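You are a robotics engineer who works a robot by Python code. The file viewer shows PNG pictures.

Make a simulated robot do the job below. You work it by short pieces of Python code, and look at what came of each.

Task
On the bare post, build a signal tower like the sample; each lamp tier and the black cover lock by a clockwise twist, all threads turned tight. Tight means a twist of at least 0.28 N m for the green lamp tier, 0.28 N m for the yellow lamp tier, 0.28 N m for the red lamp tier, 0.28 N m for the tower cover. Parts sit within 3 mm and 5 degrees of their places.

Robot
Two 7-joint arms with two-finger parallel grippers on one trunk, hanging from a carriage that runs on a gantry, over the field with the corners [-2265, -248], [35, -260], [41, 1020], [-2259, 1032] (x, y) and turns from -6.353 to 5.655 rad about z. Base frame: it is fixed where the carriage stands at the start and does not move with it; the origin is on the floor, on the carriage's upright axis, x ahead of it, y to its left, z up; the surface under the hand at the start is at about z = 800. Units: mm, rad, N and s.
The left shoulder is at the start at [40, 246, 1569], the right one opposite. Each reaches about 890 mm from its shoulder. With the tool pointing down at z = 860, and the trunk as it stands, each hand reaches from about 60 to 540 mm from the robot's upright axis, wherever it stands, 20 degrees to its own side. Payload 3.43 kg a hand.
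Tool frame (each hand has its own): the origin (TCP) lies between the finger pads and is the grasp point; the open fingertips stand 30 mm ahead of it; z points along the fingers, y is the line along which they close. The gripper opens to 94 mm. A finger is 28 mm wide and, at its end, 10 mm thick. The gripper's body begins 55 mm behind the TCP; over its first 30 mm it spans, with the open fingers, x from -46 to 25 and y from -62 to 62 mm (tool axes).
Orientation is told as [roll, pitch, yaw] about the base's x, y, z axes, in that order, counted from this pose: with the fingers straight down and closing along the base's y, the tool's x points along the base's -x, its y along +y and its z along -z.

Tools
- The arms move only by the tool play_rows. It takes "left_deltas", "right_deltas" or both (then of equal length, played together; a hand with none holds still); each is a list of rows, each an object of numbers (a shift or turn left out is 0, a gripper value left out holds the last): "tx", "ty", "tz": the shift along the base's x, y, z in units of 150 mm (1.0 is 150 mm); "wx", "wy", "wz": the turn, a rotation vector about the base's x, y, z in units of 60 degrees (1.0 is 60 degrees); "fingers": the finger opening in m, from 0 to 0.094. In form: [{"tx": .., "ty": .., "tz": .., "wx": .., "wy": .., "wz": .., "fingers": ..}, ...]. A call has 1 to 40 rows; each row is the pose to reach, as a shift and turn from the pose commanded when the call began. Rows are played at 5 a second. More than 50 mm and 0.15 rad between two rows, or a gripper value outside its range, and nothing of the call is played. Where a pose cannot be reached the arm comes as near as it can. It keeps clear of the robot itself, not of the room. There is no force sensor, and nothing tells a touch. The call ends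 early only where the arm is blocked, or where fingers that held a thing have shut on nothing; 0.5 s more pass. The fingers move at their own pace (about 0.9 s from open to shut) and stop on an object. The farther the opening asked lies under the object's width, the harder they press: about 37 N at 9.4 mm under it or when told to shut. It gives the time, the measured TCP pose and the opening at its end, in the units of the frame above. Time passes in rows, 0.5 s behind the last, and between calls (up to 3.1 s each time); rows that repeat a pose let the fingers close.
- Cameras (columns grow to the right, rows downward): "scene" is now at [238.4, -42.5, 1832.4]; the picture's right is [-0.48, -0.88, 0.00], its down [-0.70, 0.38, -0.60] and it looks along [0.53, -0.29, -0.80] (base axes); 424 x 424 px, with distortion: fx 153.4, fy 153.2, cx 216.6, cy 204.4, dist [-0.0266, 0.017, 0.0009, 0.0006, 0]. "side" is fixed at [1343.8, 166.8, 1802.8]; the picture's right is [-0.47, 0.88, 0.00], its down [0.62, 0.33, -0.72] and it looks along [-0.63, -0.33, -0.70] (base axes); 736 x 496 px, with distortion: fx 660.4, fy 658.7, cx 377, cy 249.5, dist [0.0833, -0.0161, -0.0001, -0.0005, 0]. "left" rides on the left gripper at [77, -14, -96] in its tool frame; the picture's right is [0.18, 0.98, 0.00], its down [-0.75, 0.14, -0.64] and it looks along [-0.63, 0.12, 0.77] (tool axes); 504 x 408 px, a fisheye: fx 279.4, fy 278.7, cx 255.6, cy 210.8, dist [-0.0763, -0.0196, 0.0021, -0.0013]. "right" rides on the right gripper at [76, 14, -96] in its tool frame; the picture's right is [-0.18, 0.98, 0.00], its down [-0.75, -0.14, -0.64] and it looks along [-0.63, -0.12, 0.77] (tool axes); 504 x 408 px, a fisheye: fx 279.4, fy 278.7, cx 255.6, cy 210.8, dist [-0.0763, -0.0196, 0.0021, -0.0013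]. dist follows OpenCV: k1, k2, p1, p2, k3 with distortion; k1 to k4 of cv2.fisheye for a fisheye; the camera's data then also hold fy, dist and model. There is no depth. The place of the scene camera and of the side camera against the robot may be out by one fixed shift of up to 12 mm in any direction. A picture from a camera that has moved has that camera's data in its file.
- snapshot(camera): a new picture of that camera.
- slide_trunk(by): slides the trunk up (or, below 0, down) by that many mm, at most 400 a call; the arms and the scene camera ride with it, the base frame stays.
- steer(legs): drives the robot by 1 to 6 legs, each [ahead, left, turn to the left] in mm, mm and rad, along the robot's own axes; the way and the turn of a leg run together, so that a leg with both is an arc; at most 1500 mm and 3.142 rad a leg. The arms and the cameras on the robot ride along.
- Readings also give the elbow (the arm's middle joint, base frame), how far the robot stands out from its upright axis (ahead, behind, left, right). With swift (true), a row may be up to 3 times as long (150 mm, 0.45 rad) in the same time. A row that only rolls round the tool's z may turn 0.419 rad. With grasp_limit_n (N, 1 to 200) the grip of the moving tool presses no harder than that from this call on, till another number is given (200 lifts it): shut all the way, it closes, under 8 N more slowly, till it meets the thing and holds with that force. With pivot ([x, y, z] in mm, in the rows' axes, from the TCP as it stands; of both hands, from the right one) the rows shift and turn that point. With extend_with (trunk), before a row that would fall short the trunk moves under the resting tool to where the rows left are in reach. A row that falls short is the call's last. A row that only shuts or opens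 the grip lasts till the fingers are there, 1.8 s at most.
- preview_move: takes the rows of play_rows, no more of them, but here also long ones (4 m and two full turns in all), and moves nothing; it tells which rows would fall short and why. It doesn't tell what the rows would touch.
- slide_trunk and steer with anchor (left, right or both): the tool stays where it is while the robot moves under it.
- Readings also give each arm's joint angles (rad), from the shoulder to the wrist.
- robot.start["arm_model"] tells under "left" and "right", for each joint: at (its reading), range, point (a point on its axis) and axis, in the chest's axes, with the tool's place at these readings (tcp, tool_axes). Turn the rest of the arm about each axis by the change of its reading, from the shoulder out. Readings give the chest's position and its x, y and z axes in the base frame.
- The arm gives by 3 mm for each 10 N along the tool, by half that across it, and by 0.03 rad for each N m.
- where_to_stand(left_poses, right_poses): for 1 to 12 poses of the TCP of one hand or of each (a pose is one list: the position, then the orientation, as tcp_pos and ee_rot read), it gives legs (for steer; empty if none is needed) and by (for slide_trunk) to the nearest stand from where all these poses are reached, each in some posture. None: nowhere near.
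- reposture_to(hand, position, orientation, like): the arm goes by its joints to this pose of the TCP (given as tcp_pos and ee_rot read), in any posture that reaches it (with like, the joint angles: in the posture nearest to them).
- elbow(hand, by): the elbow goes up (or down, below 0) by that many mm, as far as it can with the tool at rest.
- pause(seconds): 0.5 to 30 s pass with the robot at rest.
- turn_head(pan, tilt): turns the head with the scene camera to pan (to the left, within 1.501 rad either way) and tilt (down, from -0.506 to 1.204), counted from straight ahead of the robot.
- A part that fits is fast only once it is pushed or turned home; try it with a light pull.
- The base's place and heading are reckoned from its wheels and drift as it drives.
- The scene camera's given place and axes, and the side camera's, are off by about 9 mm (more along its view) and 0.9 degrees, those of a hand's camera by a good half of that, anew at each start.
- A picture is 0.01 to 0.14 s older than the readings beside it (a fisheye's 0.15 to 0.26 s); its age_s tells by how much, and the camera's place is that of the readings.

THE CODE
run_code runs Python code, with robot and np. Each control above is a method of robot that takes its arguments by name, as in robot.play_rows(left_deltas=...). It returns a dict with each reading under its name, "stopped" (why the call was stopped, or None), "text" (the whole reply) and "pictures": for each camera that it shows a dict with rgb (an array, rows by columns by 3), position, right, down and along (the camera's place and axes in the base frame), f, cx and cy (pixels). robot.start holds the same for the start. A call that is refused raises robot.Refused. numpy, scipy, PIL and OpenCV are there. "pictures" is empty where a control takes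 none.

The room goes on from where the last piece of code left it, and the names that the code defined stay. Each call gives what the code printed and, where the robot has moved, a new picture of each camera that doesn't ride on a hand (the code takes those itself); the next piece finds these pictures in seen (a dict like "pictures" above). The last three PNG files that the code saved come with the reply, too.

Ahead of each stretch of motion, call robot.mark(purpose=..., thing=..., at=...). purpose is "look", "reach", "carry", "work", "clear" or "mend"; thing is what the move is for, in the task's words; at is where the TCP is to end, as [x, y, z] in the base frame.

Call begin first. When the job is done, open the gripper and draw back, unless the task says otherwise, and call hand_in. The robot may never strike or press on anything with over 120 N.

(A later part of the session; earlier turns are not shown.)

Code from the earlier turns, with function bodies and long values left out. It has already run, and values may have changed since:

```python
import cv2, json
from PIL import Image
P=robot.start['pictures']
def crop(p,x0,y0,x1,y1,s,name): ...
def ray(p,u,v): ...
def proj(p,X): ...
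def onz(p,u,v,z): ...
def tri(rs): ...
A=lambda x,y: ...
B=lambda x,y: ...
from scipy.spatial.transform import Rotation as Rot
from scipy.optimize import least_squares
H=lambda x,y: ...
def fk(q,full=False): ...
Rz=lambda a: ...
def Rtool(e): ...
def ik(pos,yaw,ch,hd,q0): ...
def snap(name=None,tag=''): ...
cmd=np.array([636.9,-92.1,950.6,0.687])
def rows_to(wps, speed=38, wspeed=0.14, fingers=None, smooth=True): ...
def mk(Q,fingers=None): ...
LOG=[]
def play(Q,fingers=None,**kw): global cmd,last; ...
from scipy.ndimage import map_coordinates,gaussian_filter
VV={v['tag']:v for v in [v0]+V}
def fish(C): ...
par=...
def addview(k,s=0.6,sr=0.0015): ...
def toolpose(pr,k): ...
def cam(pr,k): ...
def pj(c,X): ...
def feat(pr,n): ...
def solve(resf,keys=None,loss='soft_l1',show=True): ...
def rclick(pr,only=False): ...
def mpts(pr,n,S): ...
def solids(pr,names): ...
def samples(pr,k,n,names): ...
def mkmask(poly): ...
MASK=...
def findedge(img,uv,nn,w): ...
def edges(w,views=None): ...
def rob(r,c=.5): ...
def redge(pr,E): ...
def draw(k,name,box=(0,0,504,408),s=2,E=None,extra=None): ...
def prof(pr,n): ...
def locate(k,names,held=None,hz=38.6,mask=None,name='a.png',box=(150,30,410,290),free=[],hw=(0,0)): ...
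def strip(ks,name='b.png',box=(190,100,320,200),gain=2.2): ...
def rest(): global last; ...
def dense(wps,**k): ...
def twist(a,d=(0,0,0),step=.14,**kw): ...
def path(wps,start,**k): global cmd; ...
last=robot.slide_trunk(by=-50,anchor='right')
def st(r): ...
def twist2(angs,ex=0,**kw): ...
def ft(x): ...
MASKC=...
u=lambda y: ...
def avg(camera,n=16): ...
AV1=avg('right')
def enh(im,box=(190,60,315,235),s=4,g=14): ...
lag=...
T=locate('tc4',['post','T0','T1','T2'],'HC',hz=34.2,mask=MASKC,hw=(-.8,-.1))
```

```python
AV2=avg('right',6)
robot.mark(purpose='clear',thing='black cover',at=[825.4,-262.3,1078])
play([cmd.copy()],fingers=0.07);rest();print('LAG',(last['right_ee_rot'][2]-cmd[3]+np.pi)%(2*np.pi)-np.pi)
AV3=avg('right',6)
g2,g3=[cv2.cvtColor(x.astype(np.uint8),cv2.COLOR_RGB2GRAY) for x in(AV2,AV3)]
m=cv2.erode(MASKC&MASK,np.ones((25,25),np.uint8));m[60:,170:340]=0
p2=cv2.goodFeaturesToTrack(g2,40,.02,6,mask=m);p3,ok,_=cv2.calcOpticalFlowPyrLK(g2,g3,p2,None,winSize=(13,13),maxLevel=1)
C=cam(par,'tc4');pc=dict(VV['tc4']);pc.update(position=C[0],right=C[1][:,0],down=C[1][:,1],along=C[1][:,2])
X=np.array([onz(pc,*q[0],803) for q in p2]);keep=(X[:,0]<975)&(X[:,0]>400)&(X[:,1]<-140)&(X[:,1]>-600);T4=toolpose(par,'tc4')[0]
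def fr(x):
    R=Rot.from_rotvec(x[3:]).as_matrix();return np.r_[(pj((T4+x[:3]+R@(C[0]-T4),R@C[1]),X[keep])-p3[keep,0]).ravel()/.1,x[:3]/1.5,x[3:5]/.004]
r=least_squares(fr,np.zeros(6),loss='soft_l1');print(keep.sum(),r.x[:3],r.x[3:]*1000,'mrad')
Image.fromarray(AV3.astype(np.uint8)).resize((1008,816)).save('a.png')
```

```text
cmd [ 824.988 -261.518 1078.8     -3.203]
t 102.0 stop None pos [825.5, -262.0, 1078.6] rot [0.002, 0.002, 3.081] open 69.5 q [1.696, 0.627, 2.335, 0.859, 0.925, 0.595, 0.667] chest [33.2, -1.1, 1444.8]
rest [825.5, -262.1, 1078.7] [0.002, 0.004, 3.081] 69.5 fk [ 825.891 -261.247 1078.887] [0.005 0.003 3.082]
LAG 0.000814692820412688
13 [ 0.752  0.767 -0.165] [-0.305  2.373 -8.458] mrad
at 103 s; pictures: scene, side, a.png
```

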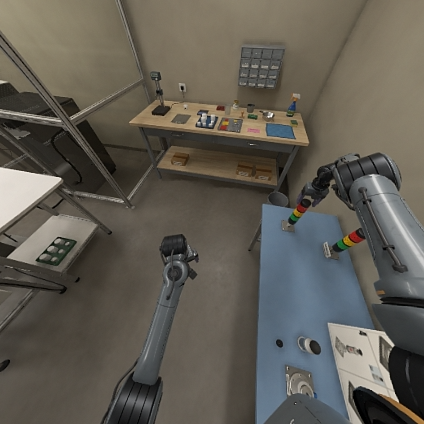

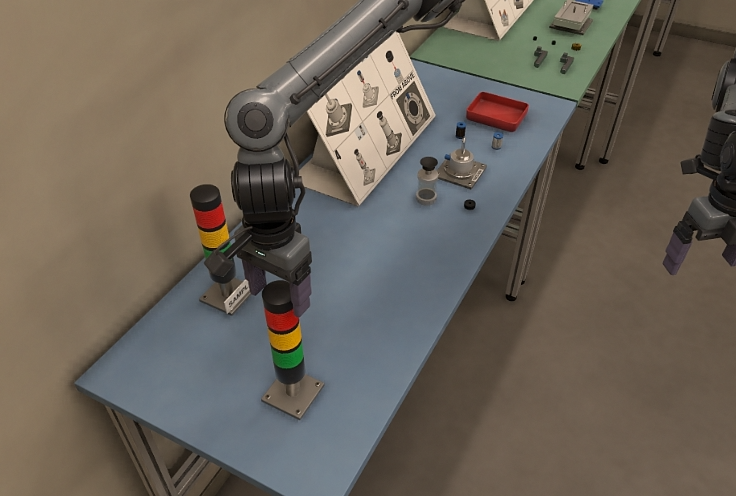

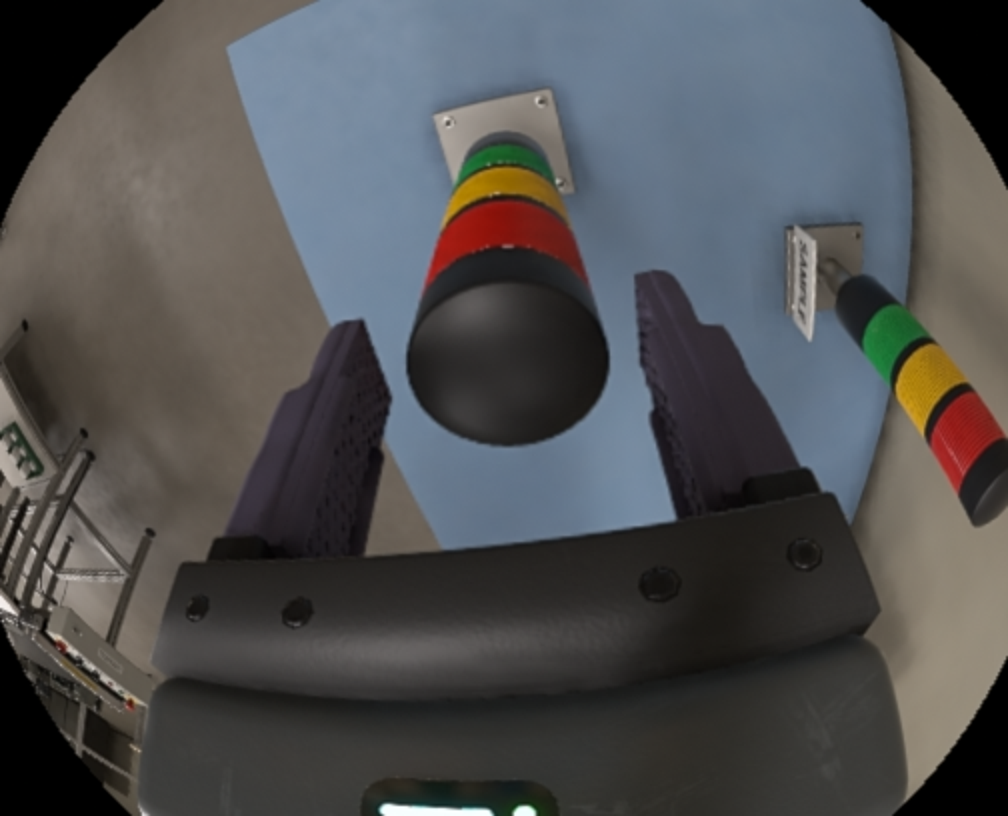

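```python
Q=rows_to([[822,-260,1120,cmd[3]],[770,-140,1150,cmd[3]]],speed=30)
t=robot.preview_move(right_deltas=mk(Q))['text'];print(t)
if t.startswith('every'):
    robot.mark(purpose='clear',thing='signal tower',at=[770,-140,1150])
    play(Q,fingers=0.094)
SV=avg('side',8)
Image.fromarray(SV.astype(np.uint8)).crop((170,170,370,430)).resize((800,1040),Image.BICUBIC).save('a.png')
d=np.abs(SV/SV.mean()-P['side']['rgb']/P['side']['rgb'].mean()).sum(2);Image.fromarray(np.clip(d*150,0,255).astype(np.uint8)).save('b.png')
```

```text
every row is in reach
cmd [ 770.    -140.    1150.      -3.203]
t 104.6 stop None pos [769.2, -139.8, 1148.1] rot [0.002, 0.004, 3.081] open 93.6 q [1.92, 0.199, 2.185, 1.363, 0.949, 0.468, 0.712] chest [33.2, -1.1, 1444.8]
at 105 s; pictures: scene, side, a.png, b.png
```

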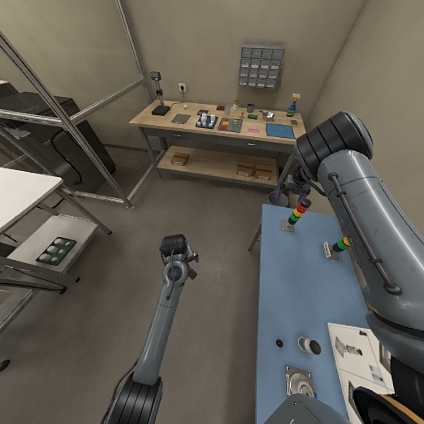

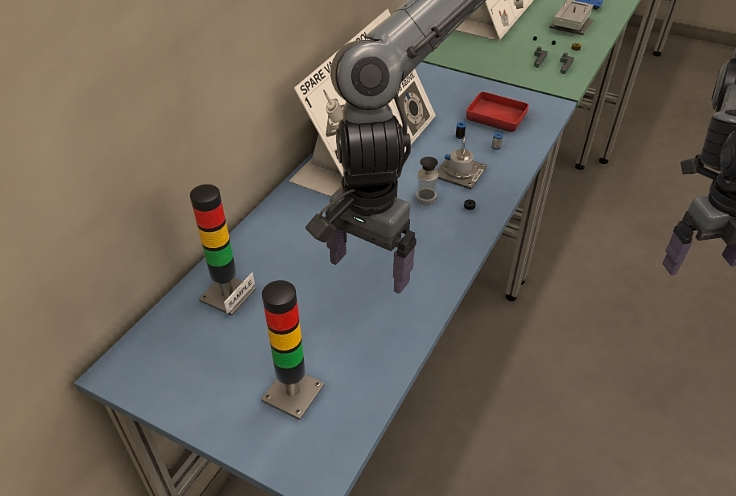

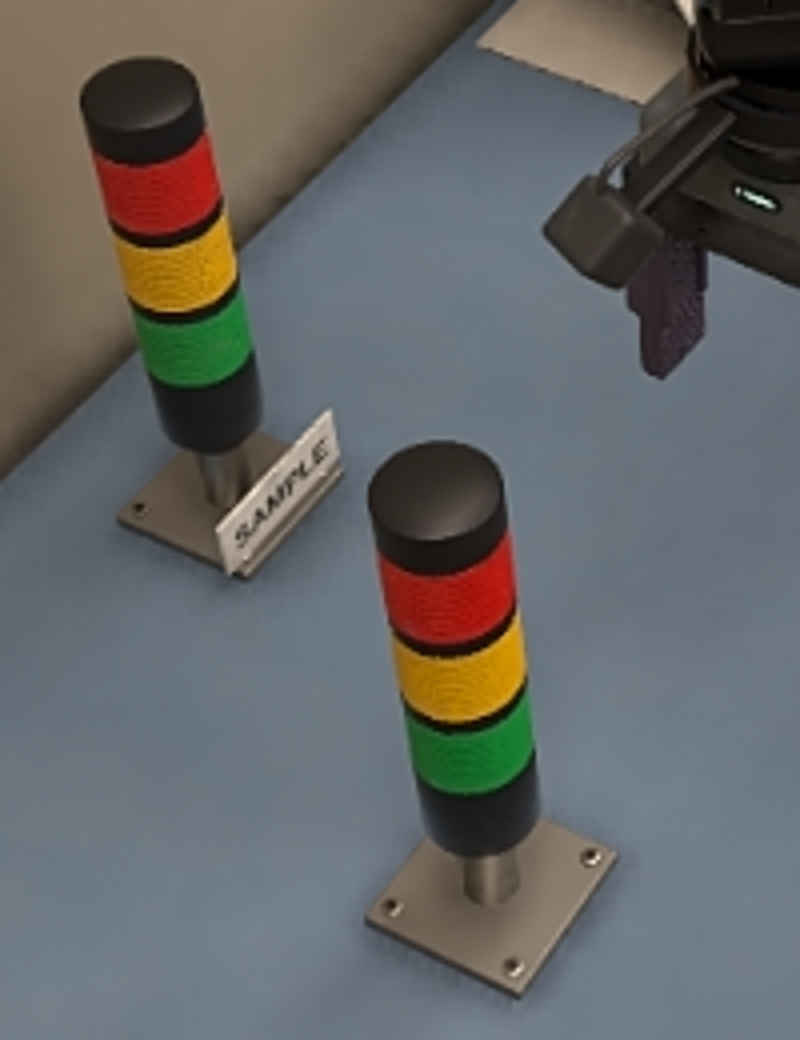

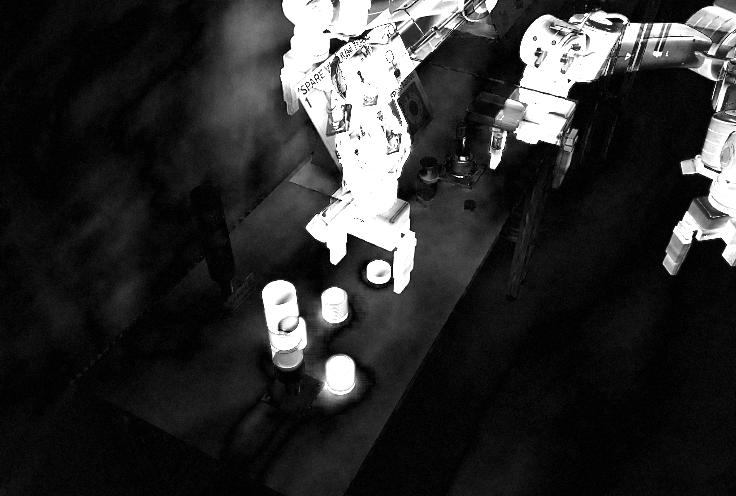

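Request:
hand_in()

```text
Handed in.
```

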